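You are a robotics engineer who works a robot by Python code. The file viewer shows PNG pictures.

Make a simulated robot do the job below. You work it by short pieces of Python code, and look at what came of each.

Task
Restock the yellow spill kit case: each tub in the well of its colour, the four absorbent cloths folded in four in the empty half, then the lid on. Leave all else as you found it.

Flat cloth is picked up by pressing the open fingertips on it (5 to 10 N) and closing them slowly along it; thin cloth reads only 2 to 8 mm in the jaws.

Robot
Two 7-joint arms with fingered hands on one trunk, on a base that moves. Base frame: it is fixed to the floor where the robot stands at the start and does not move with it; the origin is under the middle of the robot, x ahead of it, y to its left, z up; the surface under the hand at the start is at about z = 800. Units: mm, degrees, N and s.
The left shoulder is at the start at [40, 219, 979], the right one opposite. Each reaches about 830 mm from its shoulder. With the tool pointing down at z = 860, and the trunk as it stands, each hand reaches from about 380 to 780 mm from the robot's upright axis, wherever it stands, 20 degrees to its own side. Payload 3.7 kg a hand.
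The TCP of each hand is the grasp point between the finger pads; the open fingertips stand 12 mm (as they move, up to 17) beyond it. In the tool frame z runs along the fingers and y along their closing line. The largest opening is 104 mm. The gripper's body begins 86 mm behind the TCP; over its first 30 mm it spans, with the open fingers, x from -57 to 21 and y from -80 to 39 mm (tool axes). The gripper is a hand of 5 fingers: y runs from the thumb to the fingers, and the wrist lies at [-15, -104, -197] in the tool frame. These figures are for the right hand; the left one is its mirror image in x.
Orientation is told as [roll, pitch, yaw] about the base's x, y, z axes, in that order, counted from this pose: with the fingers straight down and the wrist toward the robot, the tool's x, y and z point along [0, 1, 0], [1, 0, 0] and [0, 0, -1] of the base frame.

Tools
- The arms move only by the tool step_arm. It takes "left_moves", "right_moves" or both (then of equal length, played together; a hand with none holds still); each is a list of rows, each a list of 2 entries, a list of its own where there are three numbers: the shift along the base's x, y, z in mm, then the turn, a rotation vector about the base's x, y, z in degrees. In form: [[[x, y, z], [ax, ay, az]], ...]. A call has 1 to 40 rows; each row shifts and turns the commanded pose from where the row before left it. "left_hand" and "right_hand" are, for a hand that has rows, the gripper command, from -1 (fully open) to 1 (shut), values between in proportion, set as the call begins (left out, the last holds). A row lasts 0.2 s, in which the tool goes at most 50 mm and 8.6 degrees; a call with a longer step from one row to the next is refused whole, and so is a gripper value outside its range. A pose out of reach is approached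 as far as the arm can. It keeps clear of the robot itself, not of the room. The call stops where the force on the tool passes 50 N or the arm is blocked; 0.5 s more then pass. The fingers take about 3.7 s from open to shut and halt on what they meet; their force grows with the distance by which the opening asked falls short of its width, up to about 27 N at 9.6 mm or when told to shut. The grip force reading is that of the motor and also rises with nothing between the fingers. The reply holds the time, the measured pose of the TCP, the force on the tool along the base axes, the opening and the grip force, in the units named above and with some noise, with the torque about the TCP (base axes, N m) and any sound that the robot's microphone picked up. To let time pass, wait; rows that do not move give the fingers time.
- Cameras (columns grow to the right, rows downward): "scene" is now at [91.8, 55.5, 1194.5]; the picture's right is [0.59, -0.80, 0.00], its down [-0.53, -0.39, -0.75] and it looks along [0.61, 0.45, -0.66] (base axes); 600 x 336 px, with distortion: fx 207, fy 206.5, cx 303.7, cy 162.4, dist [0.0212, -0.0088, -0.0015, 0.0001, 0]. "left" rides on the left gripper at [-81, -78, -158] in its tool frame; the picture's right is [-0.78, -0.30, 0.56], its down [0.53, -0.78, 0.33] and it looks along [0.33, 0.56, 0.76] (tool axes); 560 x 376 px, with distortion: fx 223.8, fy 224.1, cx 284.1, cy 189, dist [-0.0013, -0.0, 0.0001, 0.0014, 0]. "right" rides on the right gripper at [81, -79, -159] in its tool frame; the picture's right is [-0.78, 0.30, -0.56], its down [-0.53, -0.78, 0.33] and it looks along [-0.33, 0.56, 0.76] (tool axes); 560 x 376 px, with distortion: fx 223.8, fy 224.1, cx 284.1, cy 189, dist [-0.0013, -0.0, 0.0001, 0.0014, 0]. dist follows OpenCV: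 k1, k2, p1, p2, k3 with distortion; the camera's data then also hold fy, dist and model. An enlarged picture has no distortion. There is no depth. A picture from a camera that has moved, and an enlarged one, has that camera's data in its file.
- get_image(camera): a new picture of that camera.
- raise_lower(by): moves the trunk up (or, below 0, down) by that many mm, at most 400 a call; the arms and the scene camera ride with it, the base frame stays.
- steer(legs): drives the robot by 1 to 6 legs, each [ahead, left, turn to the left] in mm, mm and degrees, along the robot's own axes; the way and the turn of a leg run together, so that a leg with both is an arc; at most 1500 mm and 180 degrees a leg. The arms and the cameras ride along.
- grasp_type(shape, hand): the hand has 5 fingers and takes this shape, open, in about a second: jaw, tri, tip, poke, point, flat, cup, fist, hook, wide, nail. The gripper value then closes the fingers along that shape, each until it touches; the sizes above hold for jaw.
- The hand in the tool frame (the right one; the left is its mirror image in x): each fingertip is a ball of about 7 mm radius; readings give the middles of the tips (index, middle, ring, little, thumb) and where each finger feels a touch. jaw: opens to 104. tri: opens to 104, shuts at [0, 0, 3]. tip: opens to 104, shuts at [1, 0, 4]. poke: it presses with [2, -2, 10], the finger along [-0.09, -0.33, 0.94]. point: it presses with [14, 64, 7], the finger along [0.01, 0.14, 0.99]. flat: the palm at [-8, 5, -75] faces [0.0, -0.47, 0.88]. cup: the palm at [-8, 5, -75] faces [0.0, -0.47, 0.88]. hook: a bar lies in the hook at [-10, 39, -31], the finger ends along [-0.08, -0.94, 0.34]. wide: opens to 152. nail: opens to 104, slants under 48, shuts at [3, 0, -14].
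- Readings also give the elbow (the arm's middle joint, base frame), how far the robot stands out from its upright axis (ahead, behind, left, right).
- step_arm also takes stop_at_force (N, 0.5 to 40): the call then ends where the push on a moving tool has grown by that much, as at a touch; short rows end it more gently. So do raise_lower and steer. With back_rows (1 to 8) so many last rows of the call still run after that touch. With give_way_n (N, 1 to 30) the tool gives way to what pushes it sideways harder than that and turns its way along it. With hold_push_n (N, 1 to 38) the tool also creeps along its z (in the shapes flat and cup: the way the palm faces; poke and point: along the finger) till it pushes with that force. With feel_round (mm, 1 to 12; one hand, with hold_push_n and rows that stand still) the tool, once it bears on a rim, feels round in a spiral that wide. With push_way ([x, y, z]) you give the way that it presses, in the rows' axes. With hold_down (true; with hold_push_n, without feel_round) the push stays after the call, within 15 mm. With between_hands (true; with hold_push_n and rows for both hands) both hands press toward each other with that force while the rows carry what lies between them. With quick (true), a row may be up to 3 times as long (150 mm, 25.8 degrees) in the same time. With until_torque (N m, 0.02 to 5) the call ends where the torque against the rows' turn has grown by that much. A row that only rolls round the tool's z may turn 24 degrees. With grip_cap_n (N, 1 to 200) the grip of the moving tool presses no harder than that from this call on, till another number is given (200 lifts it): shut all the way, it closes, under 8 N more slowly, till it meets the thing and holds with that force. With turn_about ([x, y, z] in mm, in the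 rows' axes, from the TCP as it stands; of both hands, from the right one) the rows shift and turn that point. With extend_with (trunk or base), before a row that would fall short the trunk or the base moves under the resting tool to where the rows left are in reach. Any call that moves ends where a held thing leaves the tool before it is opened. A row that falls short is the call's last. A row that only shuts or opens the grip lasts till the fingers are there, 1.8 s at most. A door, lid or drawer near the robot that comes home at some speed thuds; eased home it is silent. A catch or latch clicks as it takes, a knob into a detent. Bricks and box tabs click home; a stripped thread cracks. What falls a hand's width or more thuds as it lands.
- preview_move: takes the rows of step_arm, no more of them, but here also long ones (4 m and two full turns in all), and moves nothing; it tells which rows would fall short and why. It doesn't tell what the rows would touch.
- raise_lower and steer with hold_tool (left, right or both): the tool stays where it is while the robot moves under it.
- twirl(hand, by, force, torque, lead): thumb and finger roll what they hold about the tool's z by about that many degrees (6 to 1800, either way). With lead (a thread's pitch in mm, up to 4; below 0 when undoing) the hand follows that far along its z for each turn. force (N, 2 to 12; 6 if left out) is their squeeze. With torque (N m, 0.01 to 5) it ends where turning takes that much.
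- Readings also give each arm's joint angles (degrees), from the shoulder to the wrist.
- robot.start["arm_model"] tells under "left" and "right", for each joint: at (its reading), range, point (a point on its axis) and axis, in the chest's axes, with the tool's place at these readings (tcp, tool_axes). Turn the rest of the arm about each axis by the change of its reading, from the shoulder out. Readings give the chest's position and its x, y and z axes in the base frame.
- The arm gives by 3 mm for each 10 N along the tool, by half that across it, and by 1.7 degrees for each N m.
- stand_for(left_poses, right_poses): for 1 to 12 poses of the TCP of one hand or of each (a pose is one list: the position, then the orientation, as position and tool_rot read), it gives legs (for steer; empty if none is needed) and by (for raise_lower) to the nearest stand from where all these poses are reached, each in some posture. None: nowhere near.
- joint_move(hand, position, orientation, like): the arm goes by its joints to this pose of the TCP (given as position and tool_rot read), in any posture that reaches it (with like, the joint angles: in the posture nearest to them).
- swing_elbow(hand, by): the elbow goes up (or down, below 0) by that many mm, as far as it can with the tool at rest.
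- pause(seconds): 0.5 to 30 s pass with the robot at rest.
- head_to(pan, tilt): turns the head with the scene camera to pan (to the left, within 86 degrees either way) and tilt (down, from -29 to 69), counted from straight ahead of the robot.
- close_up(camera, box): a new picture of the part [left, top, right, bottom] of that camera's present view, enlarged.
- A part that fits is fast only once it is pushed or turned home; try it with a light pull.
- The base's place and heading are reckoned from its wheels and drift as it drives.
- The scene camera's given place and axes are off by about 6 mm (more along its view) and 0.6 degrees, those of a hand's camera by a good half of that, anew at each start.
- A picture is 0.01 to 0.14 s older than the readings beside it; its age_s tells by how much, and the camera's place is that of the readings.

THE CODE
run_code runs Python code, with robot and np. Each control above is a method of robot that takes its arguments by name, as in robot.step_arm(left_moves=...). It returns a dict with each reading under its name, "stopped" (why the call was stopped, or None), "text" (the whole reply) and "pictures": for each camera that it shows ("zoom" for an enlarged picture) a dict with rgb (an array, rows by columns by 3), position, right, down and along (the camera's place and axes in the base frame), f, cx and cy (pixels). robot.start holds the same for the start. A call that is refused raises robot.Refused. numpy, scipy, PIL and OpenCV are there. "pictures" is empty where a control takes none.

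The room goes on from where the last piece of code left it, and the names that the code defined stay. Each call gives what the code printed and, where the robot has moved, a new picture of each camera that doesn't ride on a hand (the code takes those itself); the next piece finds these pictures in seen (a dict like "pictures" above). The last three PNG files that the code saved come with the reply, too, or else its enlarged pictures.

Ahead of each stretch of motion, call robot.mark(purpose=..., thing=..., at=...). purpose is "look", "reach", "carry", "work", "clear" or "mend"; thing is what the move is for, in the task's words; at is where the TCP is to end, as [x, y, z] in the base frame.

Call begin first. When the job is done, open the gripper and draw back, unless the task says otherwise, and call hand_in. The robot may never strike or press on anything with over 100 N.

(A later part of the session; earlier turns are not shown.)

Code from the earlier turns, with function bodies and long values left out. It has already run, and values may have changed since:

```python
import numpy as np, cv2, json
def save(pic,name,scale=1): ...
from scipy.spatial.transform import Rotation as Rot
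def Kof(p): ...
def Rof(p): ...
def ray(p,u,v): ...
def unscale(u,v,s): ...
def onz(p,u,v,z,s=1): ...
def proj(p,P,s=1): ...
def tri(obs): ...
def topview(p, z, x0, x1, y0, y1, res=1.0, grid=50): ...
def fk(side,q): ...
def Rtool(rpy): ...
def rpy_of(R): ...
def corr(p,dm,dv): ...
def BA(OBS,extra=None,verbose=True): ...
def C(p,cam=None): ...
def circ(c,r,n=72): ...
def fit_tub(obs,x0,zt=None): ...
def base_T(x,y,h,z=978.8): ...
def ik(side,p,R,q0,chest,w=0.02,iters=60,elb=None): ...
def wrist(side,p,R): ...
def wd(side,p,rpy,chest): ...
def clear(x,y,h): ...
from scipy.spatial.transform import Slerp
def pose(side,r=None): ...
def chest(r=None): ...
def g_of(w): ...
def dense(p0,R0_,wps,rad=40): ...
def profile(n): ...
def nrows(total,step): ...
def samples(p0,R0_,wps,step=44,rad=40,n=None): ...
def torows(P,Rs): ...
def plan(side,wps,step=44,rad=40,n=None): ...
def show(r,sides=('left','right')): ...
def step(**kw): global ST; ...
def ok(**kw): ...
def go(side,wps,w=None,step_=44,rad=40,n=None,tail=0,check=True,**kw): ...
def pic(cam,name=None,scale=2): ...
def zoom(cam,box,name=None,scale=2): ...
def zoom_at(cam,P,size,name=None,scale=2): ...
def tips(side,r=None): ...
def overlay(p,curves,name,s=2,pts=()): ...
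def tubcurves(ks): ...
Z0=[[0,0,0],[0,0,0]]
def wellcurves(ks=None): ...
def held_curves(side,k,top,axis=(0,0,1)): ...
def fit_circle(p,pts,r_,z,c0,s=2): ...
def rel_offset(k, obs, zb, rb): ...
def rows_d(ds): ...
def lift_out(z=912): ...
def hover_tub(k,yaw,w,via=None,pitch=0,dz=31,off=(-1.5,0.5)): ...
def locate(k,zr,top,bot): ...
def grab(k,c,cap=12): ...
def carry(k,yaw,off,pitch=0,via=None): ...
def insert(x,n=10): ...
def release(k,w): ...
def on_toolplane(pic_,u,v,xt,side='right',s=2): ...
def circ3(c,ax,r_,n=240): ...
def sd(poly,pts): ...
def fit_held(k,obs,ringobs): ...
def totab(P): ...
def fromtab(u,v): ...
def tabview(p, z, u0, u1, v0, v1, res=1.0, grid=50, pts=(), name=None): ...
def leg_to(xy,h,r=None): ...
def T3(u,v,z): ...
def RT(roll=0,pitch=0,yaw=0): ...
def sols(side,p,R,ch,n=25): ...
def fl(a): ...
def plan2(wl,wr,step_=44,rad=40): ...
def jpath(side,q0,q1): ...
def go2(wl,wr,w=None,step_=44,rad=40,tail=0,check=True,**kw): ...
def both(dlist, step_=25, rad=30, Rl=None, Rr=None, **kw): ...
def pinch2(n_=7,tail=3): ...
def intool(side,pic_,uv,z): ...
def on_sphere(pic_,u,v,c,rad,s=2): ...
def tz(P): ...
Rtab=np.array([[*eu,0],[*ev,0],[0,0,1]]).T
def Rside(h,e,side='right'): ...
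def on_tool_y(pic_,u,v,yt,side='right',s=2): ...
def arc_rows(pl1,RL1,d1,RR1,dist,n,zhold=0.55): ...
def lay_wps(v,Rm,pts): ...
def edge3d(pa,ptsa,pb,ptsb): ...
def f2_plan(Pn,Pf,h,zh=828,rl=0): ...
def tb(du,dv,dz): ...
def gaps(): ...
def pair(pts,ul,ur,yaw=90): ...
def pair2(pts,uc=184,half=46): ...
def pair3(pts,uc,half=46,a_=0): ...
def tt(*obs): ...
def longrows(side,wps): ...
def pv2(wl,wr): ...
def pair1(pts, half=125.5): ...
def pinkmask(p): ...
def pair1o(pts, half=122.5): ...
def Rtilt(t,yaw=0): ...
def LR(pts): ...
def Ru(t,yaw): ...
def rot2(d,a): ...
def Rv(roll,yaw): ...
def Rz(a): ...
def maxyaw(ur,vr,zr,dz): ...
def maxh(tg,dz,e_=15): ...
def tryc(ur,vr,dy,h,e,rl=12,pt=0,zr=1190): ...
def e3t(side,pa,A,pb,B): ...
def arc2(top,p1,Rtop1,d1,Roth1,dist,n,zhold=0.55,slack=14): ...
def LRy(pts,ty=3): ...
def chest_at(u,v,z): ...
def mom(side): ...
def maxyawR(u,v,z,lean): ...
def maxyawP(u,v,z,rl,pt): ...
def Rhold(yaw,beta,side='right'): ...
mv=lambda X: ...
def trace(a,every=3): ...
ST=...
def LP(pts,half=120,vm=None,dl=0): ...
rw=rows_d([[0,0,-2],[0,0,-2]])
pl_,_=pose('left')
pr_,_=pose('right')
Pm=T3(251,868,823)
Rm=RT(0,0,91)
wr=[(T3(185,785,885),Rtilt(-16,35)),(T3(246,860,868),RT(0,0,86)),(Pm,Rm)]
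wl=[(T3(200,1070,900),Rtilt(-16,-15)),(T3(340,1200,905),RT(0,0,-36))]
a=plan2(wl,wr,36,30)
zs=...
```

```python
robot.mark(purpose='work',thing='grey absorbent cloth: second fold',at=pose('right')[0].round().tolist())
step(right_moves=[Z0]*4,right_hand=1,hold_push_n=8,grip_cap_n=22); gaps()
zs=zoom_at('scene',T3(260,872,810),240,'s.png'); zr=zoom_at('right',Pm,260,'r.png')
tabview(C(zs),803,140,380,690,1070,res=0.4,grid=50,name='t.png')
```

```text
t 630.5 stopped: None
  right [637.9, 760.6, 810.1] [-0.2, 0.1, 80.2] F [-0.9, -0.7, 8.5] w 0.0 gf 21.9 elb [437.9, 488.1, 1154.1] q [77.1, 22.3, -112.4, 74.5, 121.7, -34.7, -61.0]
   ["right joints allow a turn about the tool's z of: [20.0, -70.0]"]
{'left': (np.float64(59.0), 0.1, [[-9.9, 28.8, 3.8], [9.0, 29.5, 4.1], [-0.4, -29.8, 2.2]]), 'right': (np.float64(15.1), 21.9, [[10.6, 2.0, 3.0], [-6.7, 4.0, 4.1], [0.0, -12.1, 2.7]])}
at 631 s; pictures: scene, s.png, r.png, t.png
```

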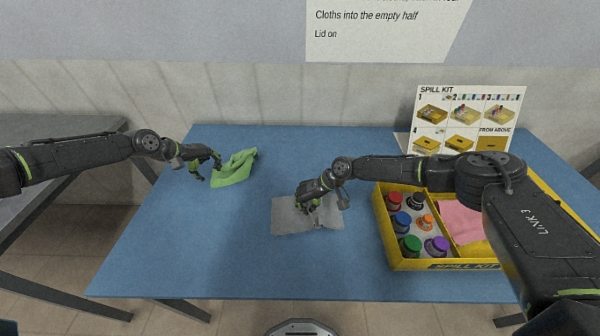

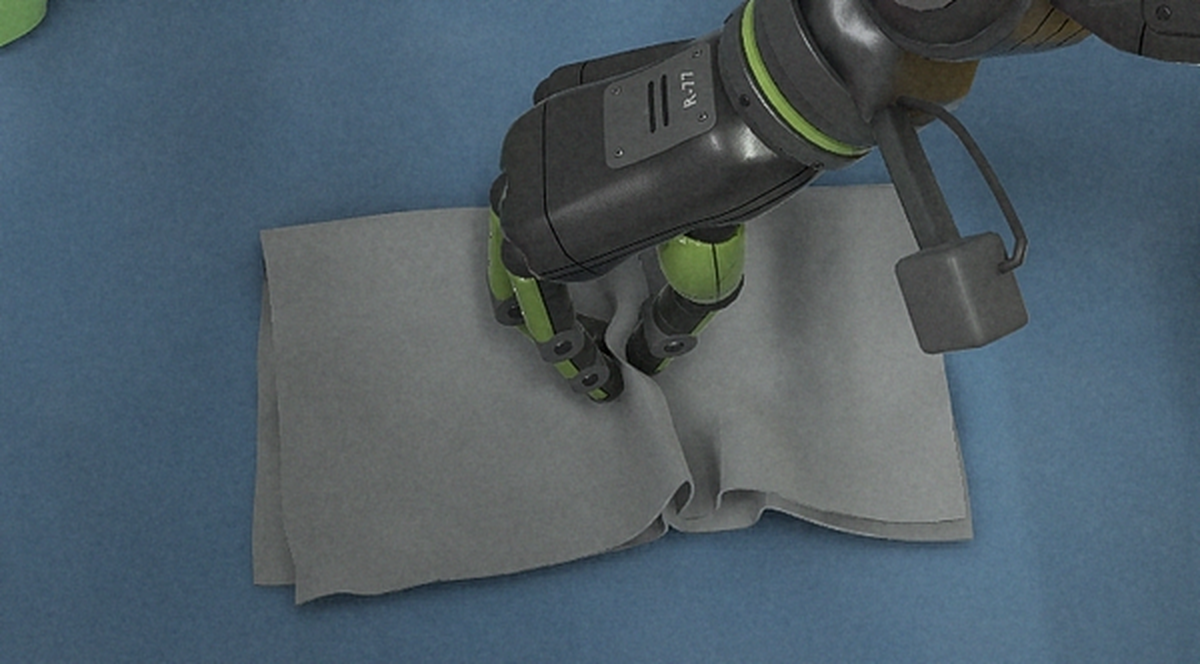

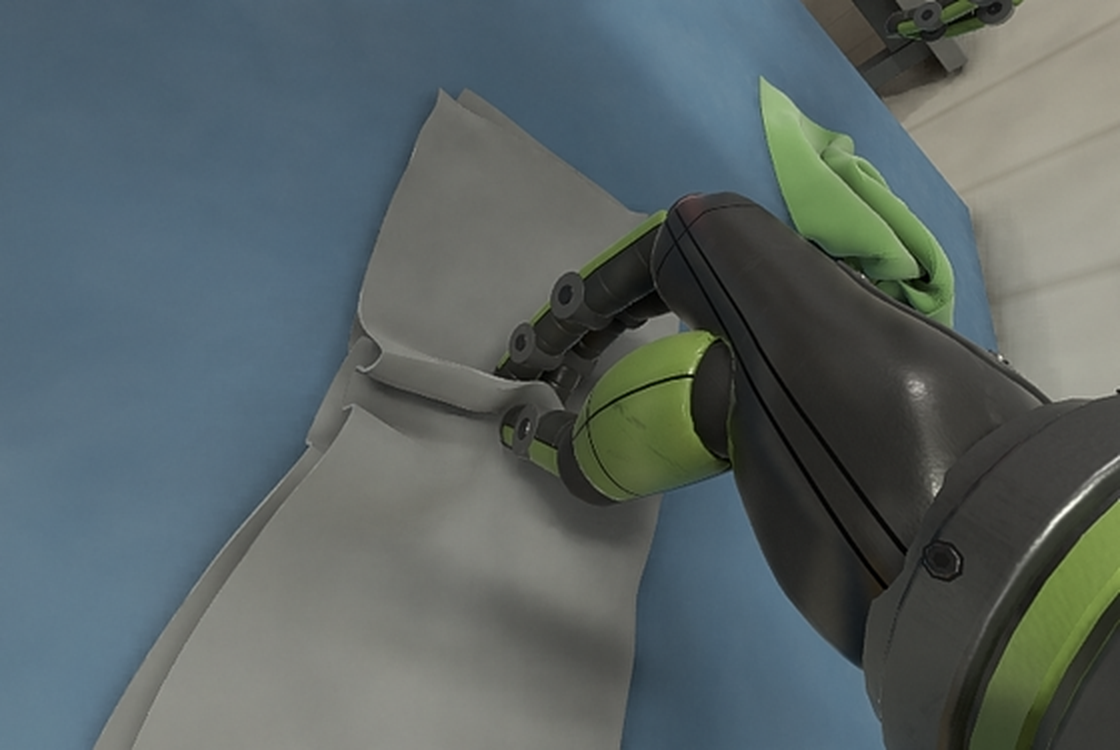

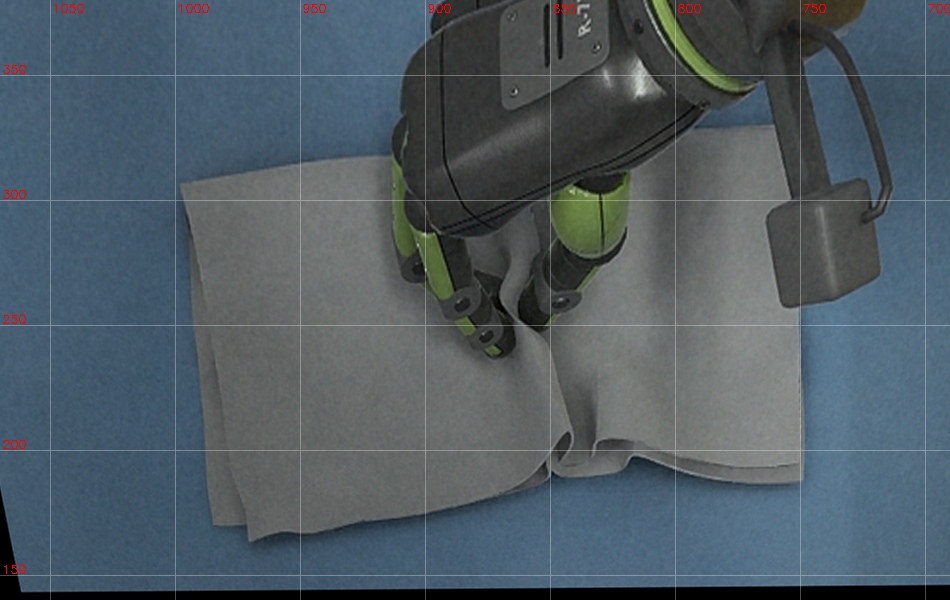

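```python
robot.mark(purpose='carry',thing='grey absorbent cloth',at=T3(200,420,860).round().tolist())
p,R=pose('right')
go('right',[(p+np.array([0,0,65]),R)],step_=16,tail=1); gaps()
zs=zoom_at('scene',T3(250,866,830),220,'s.png'); zr=zoom_at('right',p+[0,0,30],260,'r.png')
```

```text
t 632.1 stopped: None
  right [636.2, 760.0, 871.0] [0.0, 0.1, 80.3] F [0.0, 0.1, -0.3] w 0.0 gf 21.8 elb [437.0, 472.0, 1197.0] q [85.4, 25.3, -113.2, 82.7, 121.4, -36.7, -54.3]
   ["right joints allow a turn about the tool's z of: [20.0, -120.0]"]
{'left': (np.float64(59.0), 0.1, [[-9.9, 28.8, 3.8], [9.0, 29.5, 4.1], [-0.4, -29.8, 2.2]]), 'right': (np.float64(15.1), 21.8, [[10.6, 2.0, 3.0], [-6.7, 4.0, 4.1], [-1.9, -12.1, 3.5]])}
at 632 s; pictures: scene, s.png, r.png
```

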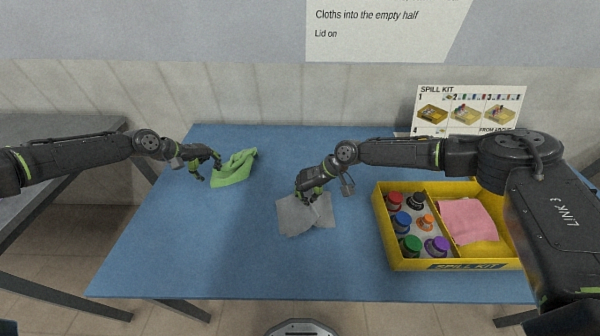

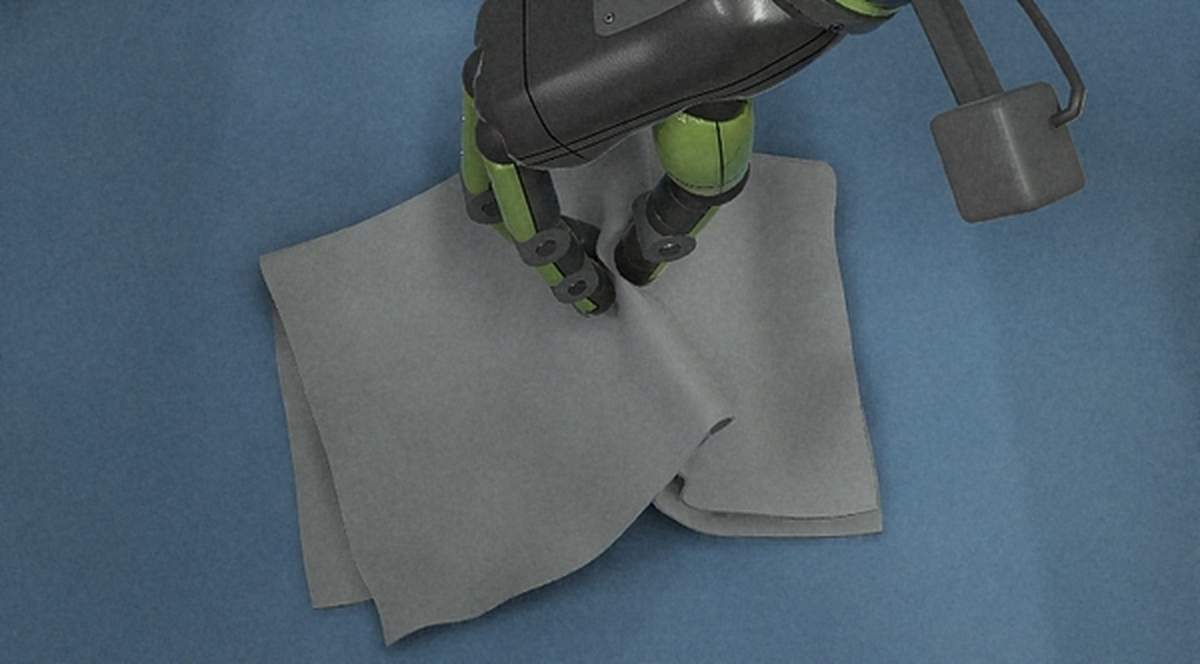

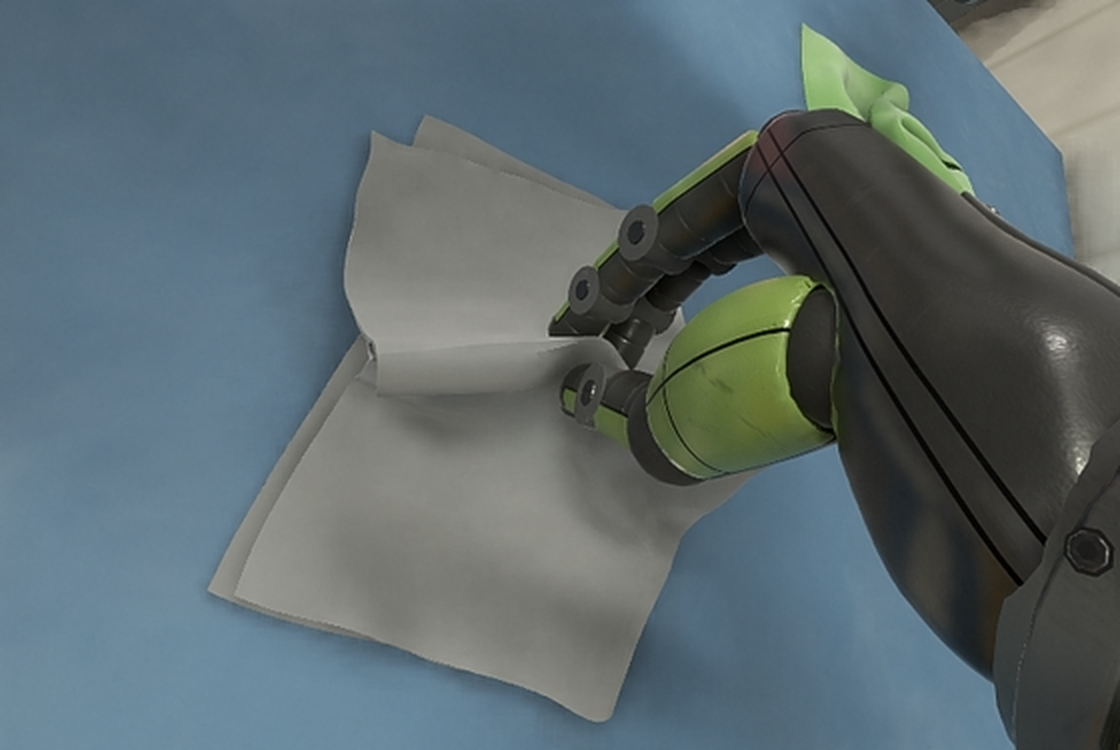

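```python
pl=pic('left'); print(proj(C(pl),T3(240,880,830)))
zl=zoom_at('left',T3(240,880,830),260,'l.png')
zs2=zoom_at('scene',T3(200,860,820),90,'s.png')
zr2=zoom_at('right',T3(200,860,830),110,'r.png')
for nm,a_,b_ in [('top L',(387,646),(372,131)),('bot L',(313,607),(425,115)),('top R',(876,510),(235,598)),('bot R',(883,531),(208,591)),('ridge end',(733,419),(377,395)),('inner',(680,480),(371,345))]:
    print(nm,end=' '); tt((zs,*a_),(zr,*b_))
```

```text
[[574.  -23.3]]
top L [155. 930. 804.] [1.7, 1.7] in right tool [94. 66. 67.]
bot L [168. 953. 801.] [2.2, 2.2] in right tool [81. 89. 70.]
top R [201. 777. 806.] [1.6, 1.6] in right tool [ 52. -88.  65.]
bot R [193. 776. 807.] [1.2, 1.2] in right tool [ 59. -88.  64.]
ridge end [198. 827. 866.] [1.8, 1.8] in right tool [ 53. -38.   5.]
inner [192. 843. 843.] [0.0, 0.0] in right tool [ 59. -22.  28.]
at 632 s; pictures: l.png, s.png, r.png
```

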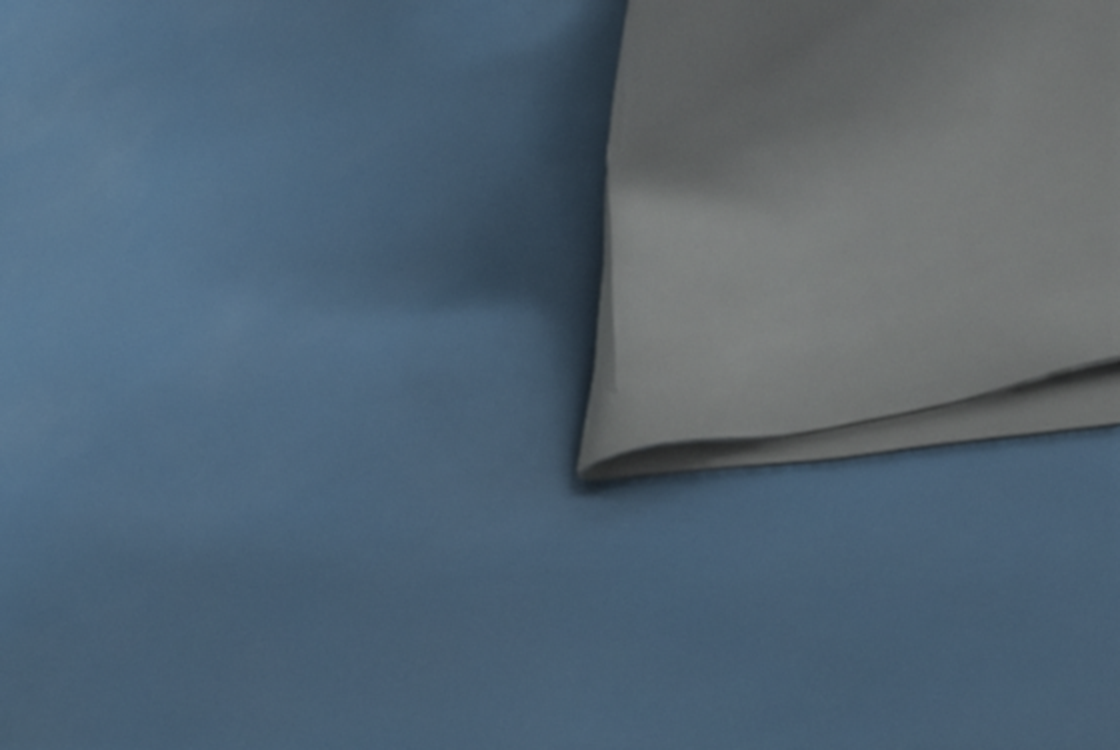

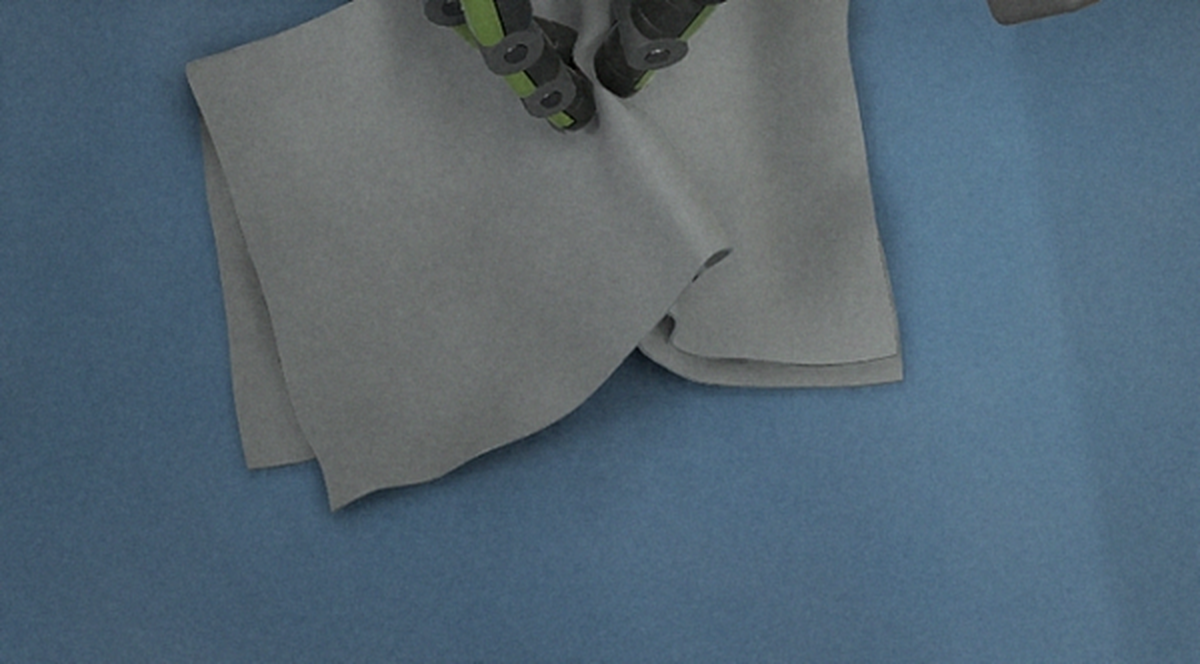

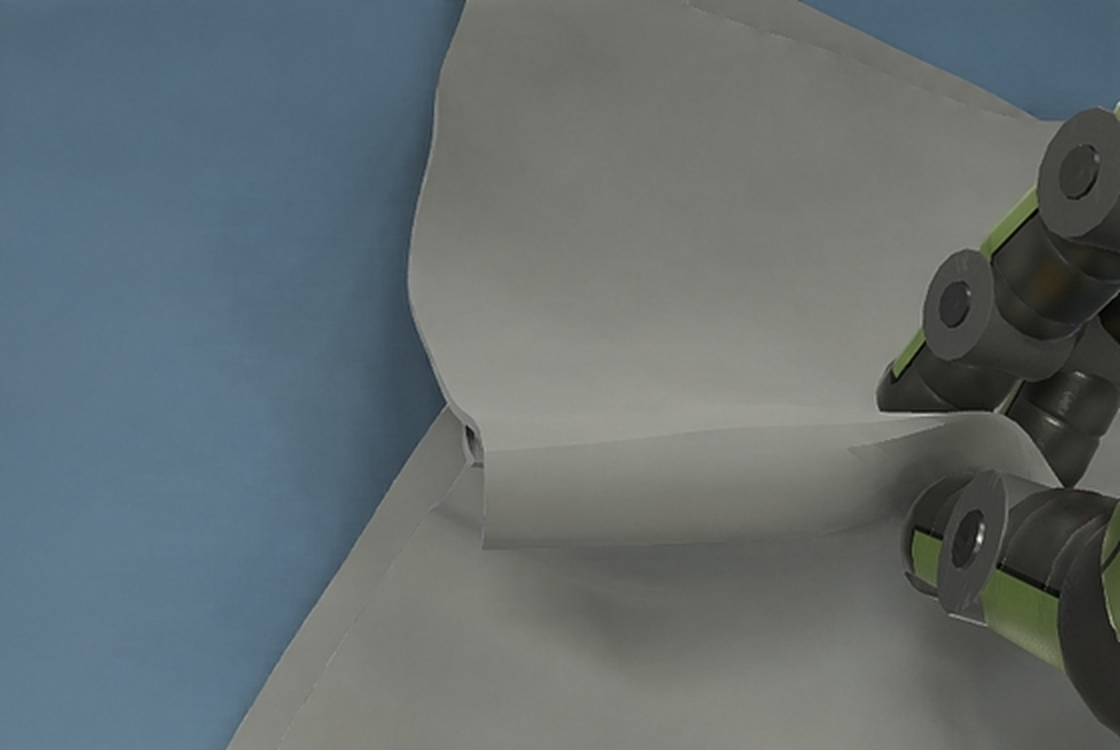

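```python
p,R=pose('right')
go('right',[(p+np.array([0,0,70]),R),(T3(240,800,1050),R)],step_=22,rad=60,tail=3); gaps()
P=pose('right')[0]
zs=zoom_at('scene',P-[0,0,70],200,'s.png'); zr=zoom_at('right',P-[0,0,60],260,'r.png')
```

```text
t 635.1 stopped: None
  right [614.0, 698.3, 1050.5] [0.0, 0.0, 80.3] F [-0.2, 0.4, 0.0] w 0.0 gf 22.6 elb [379.0, 412.0, 1290.9] q [105.8, 39.9, -108.2, 95.7, 128.7, -53.6, -49.2]
   ["right joints allow a turn about the tool's z of: [40.0, -140.0]"]
{'left': (np.float64(59.0), 0.0, [[-9.9, 28.8, 3.8], [9.0, 29.5, 4.1], [-0.4, -29.8, 2.2]]), 'right': (np.float64(13.6), 22.6, [[9.3, 0.9, 2.1], [-7.2, 4.5, 4.2], [-1.2, -10.9, 3.4]])}
at 636 s; pictures: scene, s.png, r.png
```

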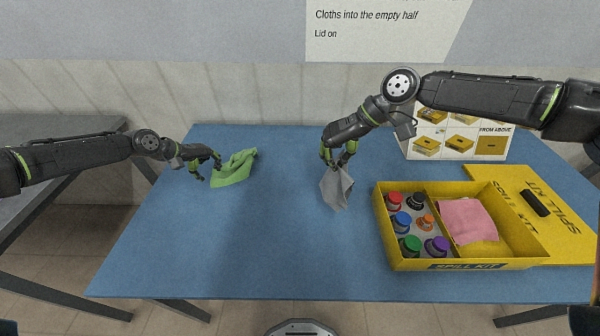

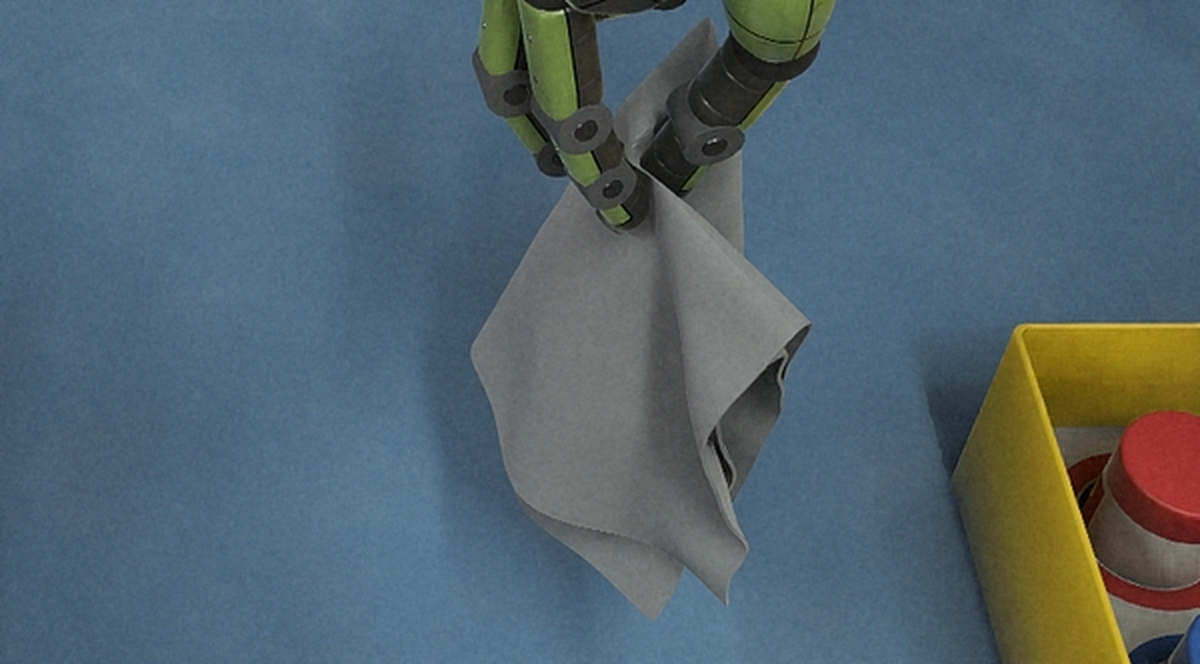

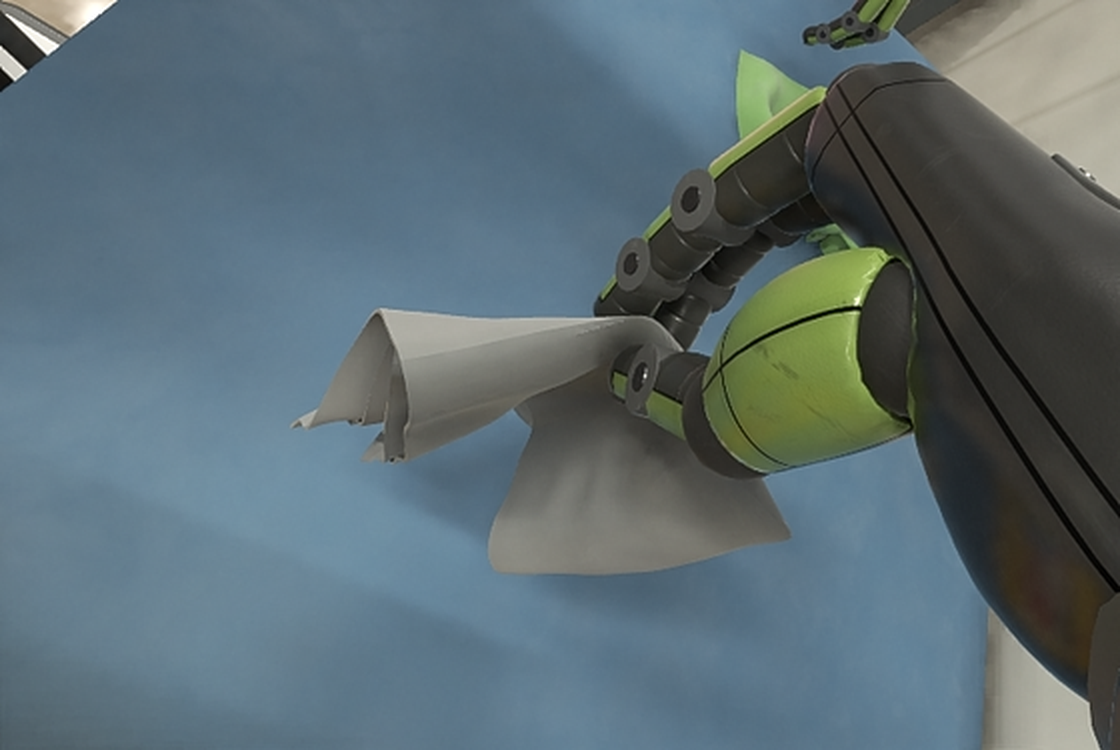

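```python
zs2=zoom_at('scene',P+tb(-25,-10,-80),110,'s.png'); zr2=zoom_at('right',P+tb(-40,-10,-70),130,'r.png')
pl=pic('left'); print(proj(C(pl),P-[0,0,80]))
for nm,a_,b_ in [('near ridge end',(810,323),(408,400)),('near ridge end b',(810,323),(380,310)),('peak',(705,447),(380,310)),('top L corner',(728,604),(291,428)),('L',(748,548),(315,412))]:
    print(nm,end=' '); tt((zs,*a_),(zr,*b_))
```

```text
[[ 762.3 -482.5]]
near ridge end [ 190.  759. 1047.] [1.6, 1.6] in right tool [ 51. -41.   4.]
near ridge end b [ 173.  766. 1068.] [1.4, 1.4] in right tool [ 68. -34. -18.]
peak [ 177.  783. 1012.] [0.2, 0.2] in right tool [ 64. -17.  38.]
top L corner [181. 762. 925.] [1.4, 1.4] in right tool [ 60. -38. 125.]
L [181. 762. 958.] [0.3, 0.3] in right tool [ 60. -37.  93.]
at 636 s; pictures: s.png, r.png
```

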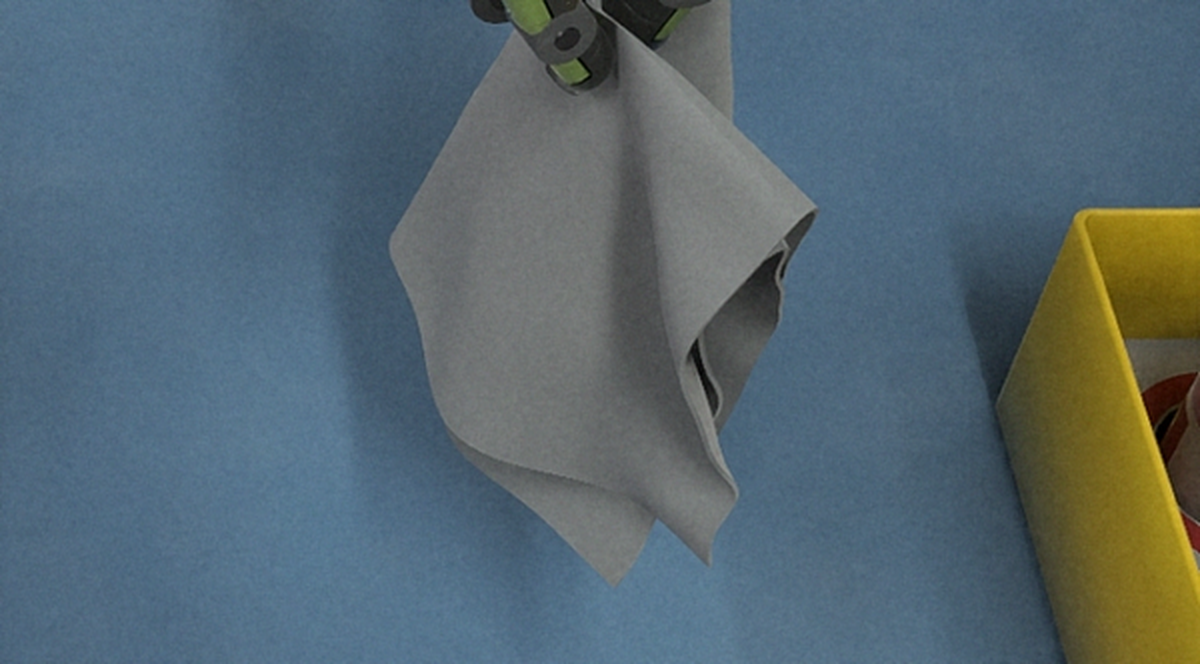

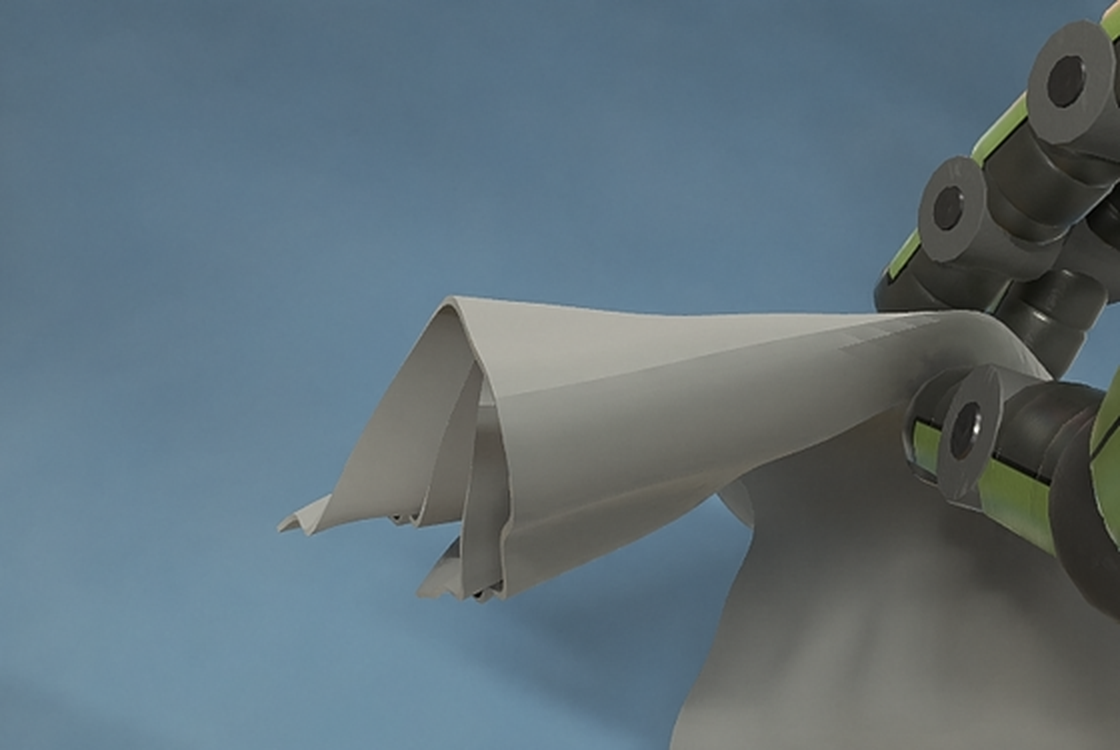

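```python
P,R=pose('right')
for nm,pc,uv in [('finger half far',zs,(470,350)),('finger half mid',zs,(515,490)),('inner L corner',zs,(655,618)),('far ridge end',zs,(710,18)),('thumb half a',zr,(492,570)),('thumb half b',zr,(790,538)),('thumb near',zr,(362,461))]:
    for rad in ((70,) if 'ridge' in nm else (125,145)):
        X,D_=on_sphere(pc,*uv,P,rad); print(nm,rad,[(Rtab.T@(x-P)).round().tolist() for x in X],'ok' if D_>0 else 'miss')
zc=zoom_at('scene',T3(200,360,830),170,'c.png')
```

```text
finger half far 125 [[-102.0, 51.0, 52.0], [29.0, 35.0, -117.0]] ok
finger half far 145 [[-116.0, 53.0, 70.0], [43.0, 33.0, -135.0]] ok
finger half mid 125 [[-117.0, 40.0, 21.0], [-22.0, 23.0, -121.0]] ok
finger half mid 145 [[-132.0, 43.0, 43.0], [-7.0, 20.0, -143.0]] ok
inner L corner 125 [[-123.0, 4.0, -23.0], [-81.0, -10.0, -94.0]] ok
inner L corner 145 [[-144.0, 11.0, 13.0], [-60.0, -17.0, -131.0]] ok
far ridge end 70 [[-13.0, -10.0, 68.0], [63.0, -30.0, -1.0]] ok
thumb half a 125 [[-52.0, -75.0, 85.0], [23.0, -56.0, -109.0]] ok
thumb half a 145 [[-61.0, -77.0, 107.0], [31.0, -54.0, -131.0]] ok
thumb half b 125 [[-32.0, -64.0, 102.0], [110.0, -11.0, -59.0]] ok
thumb half b 145 [[-46.0, -69.0, 119.0], [124.0, -5.0, -75.0]] ok
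thumb near 125 [[-67.0, -71.0, 78.0], [-35.0, -42.0, -112.0]] ok
thumb near 145 [[-71.0, -74.0, 102.0], [-31.0, -39.0, -136.0]] ok
at 636 s; pictures: c.png
```

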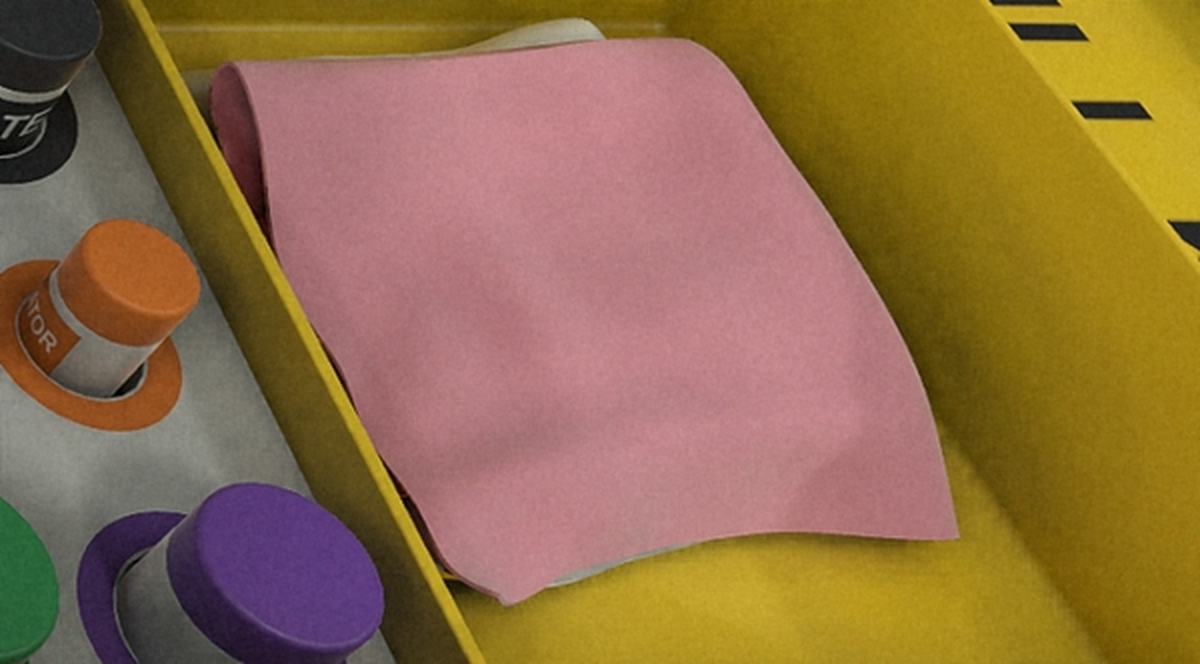

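```python
robot.mark(purpose='carry',thing='grey absorbent cloth',at=T3(203,316,852).round().tolist())
wr=[(T3(225,715,1056),RT(0,0,30)),(T3(210,630,1054),RT(0,0,-35)),(T3(203,550,1038),RT(0,0,-90))]
lay=[(T3(203,v,z),RT(0,0,-90)) for v,z in [(510,1012),(468,984),(420,950),(380,916),(342,888),(310,872),(316,852)]]
pv2(None,wr+lay)
go('right',wr,step_=40,rad=20,tail=2); gaps()
P=pose('right')[0]
zs=zoom_at('scene',P-[0,0,90],260,'s.png'); prr=pic('right','r.png')
```

```text
every row is in reach
right fingertips at the last pose, as now bent (base frame): [[496.0, 225.0, 849.0], [478.0, 224.0, 848.0], [462.0, 236.0, 917.0], [451.0, 241.0, 923.0], [487.0, 239.0, 849.0]]
t 642.1 stopped: None
  right [530.2, 457.9, 1037.2] [-0.2, -0.2, -100.9] F [-0.5, 0.1, 0.0] w 0.0 gf 22.0 elb [321.2, 378.0, 1317.0] q [117.3, 50.4, -123.2, 113.2, 81.3, -104.4, 146.6]
   ["right joints allow a turn about the tool's z of: [40.0, -300.0]"]
{'left': (np.float64(59.0), 0.1, [[-9.9, 28.8, 3.8], [9.0, 29.5, 4.1], [-0.4, -29.8, 2.2]]), 'right': (np.float64(13.6), 22.0, [[3.5, 1.9, 2.9], [-6.8, 3.9, 4.3], [-4.0, -10.7, 3.3]])}
at 643 s; pictures: scene, s.png, r.png
```

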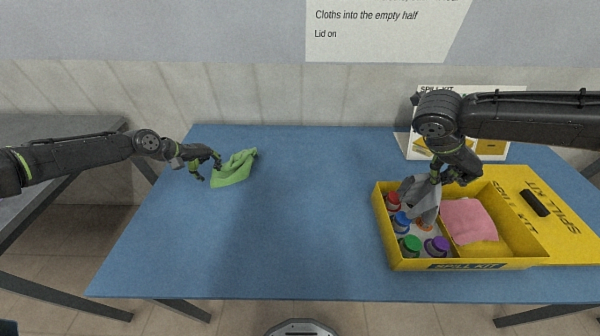

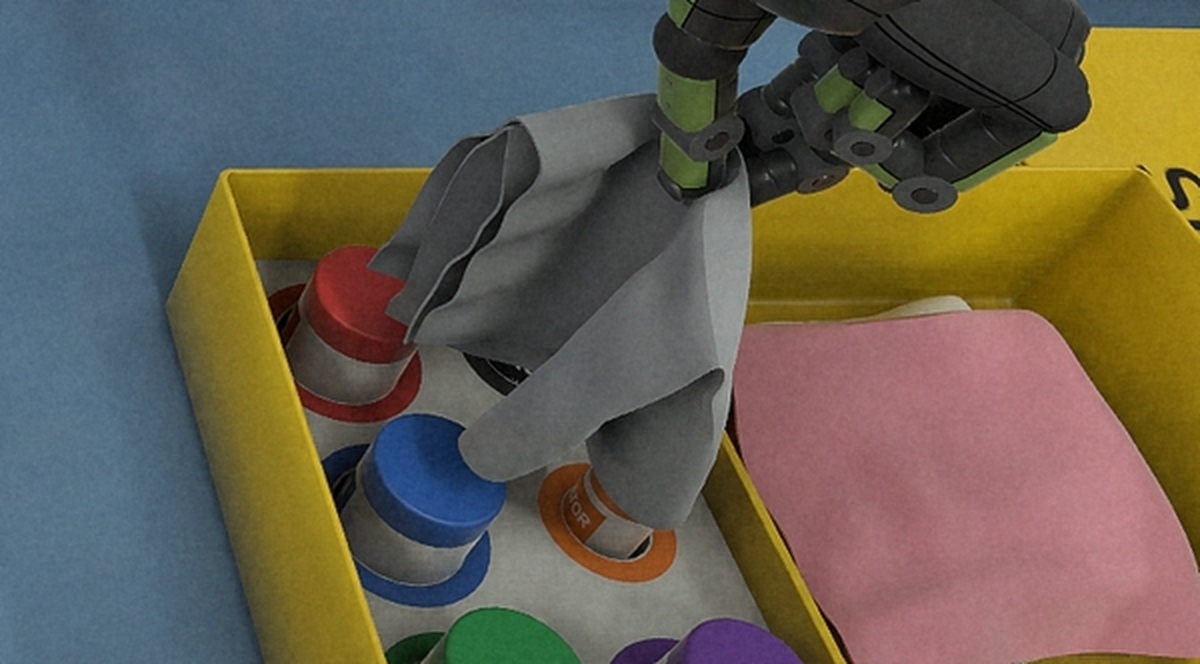

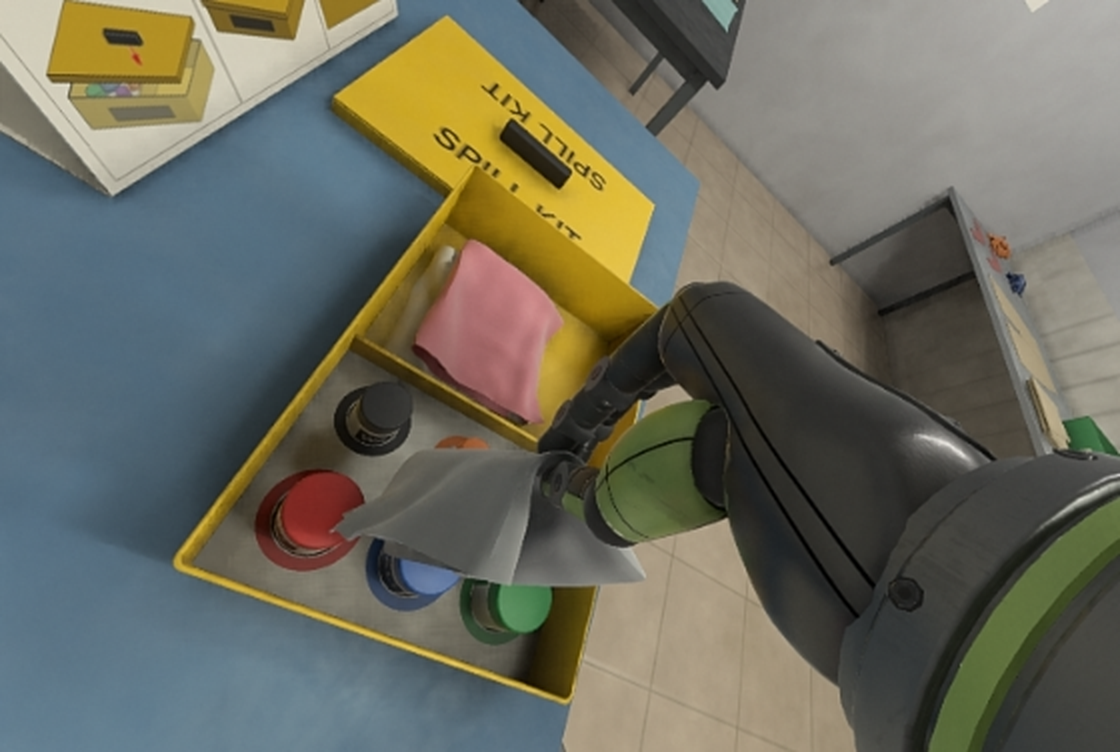

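```python
go('right',lay[:5],step_=18,rad=25,tail=1); gaps()
P=pose('right')[0]
zs=zoom_at('scene',T3(203,400,860),200,'s.png'); zr=zoom_at('right',T3(203,400,860),260,'r.png')
```

```text
t 646.4 stopped: None
  right [491.0, 253.7, 887.8] [0.3, 0.4, -100.8] F [-0.2, 0.5, 0.2] w 0.0 gf 21.7 elb [234.1, 333.0, 1223.9] q [93.3, 71.1, -121.0, 92.3, 55.3, -78.9, 123.1]
   ["right joints allow a turn about the tool's z of: [100.0, -80.0]"]
{'left': (np.float64(59.0), 0.0, [[-9.9, 28.8, 3.8], [9.0, 29.5, 4.1], [-0.4, -29.8, 2.2]]), 'right': (np.float64(13.6), 21.7, [[3.5, 1.9, 2.9], [-6.8, 3.9, 4.3], [-4.0, -10.7, 3.3]])}
at 646 s; pictures: scene, s.png, r.png
```

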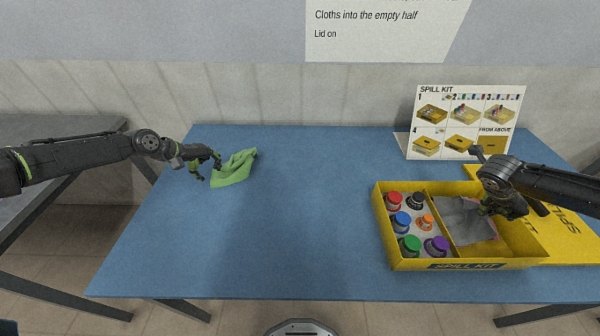

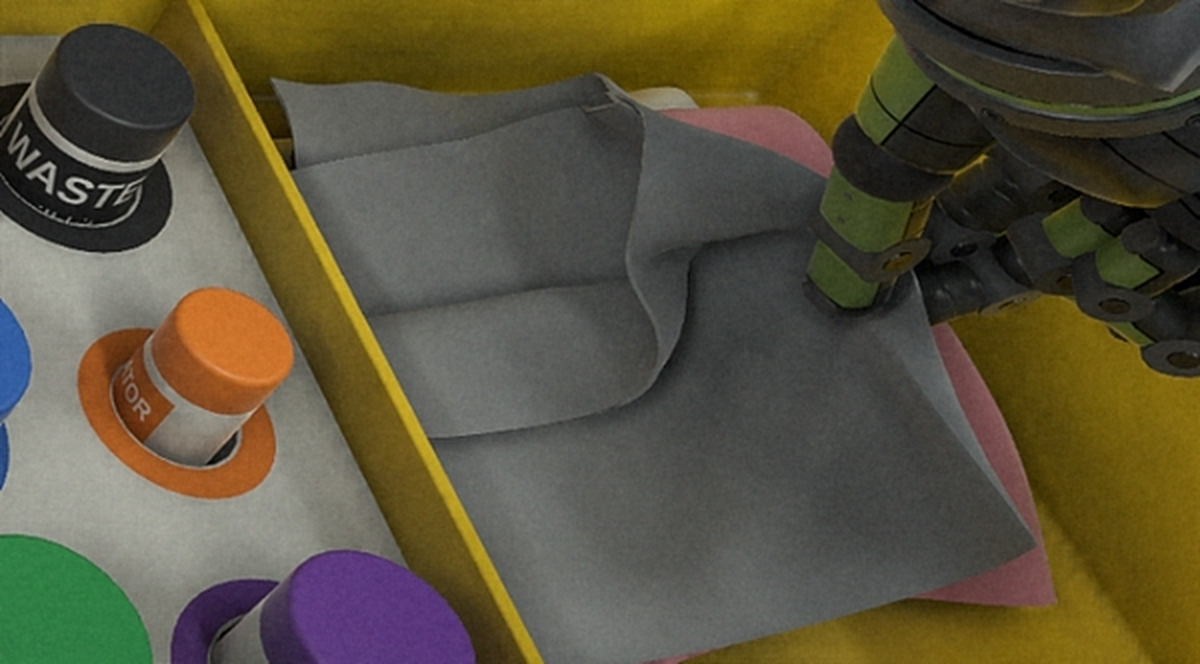

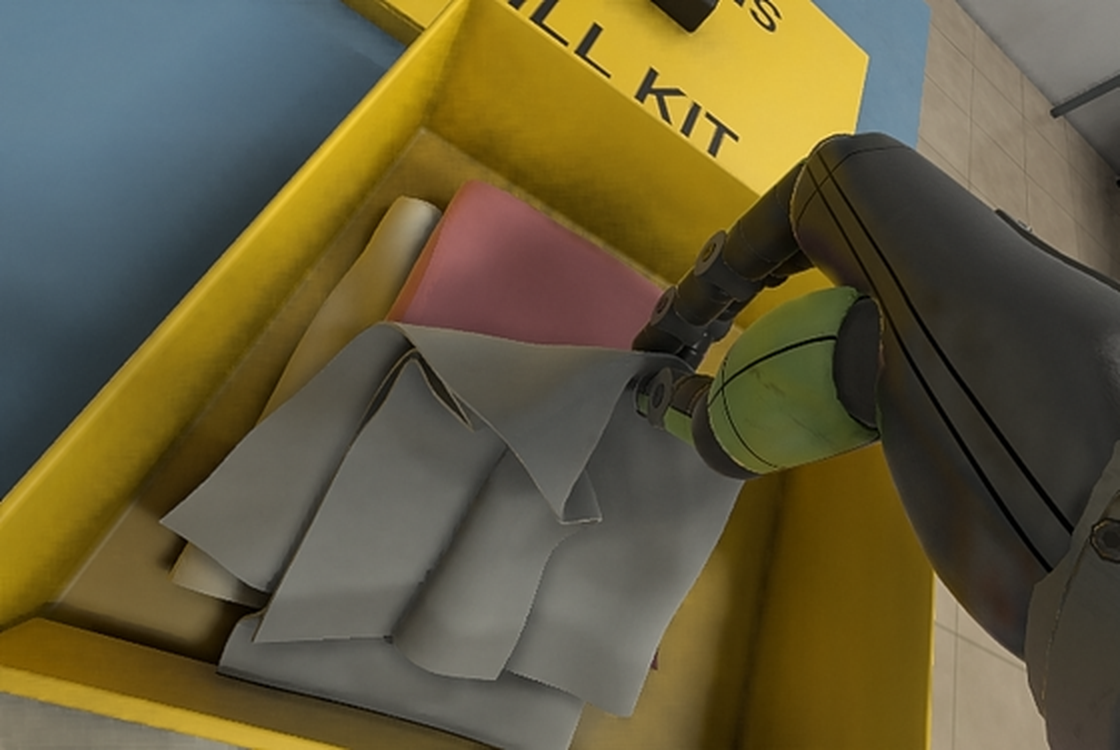

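```python
UC=200
up=[(T3(203,375,950),RT(0,0,-90)),(T3(203,395,1045),RT(0,0,-80))]
turn=[(T3(200,370,1055),RT(0,0,-20)),(T3(UC,320,1055),Rv(-20,40)),(T3(UC,240,1035),Rv(-60,90))]
lay=[(T3(UC,v,z),Rv(-t,90)) for v,z,t in [(240,985,62),(270,945,64),(330,918,62),(388,905,55),(418,888,35),(422,858,8)]]
pv2(None,up+turn+lay)
q=np.array(ST['right_joint angles']); ch=chest(); p0,R0=pose('right')
for P_,R_ in up+turn+lay:
    for s in np.linspace(0.25,1,4):
        Ri=Slerp([0,1],Rot.from_matrix([R0,R_]))(s).as_matrix()
        q,e=ik('right',p0+(P_-p0)*s,Ri,q,ch)
    p0,R0=P_,R_
    print(tz(P_).round(),q.round(),round(e,1),'wrist',tz(wrist('right',P_,R_)).round())
```

```text
every row is in reach
right fingertips at the last pose, as now bent (base frame): [[500.0, 336.0, 855.0], [511.0, 336.0, 854.0], [529.0, 334.0, 924.0], [541.0, 331.0, 930.0], [506.0, 322.0, 857.0]]
[203. 375. 950.] [ 101.   72. -118.  101.   58.  -91.  123.] 0.0 wrist [ 188.  480. 1147.]
[ 203.  395. 1045.] [ 112.   76. -113.  108.   60. -100.  109.] 0.0 wrist [ 170.  495. 1242.]
[ 200.  370. 1055.] [ 116.   96. -109.  109.   69.  -67.   36.] 0.0 wrist [  97.  392. 1252.]
[ 200.  320. 1055.] [ 117.   90. -109.   87.   96.  -70.  -48.] 0.0 wrist [ 130.  314. 1267.]
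[ 200.  240. 1035.] [ 112.   73. -120.   78.   75.  -84.  -84.] 0.0 wrist [ 215.  359. 1224.]
[200. 240. 985.] [ 106.   72. -123.   78.   73.  -77.  -80.] 0.0 wrist [ 215.  365. 1170.]
[200. 270. 945.] [ 101.   69. -125.   82.   70.  -74.  -70.] 0.0 wrist [ 215.  402. 1125.]
[200. 330. 918.] [  98.   66. -125.   89.   70.  -74.  -60.] 0.0 wrist [ 215.  455. 1103.]
[200. 388. 905.] [  97.   64. -123.   93.   75.  -73.  -56.] 0.0 wrist [ 215.  490. 1104.]
[200. 418. 888.] [  94.   68. -117.   88.   94.  -66.  -71.] 0.0 wrist [ 215.  446. 1110.]
[200. 422. 858.] [  80.   68. -108.   67.  129.  -68. -105.] 0.0 wrist [ 215.  346. 1068.]
at 646 s; pictures: scene
```

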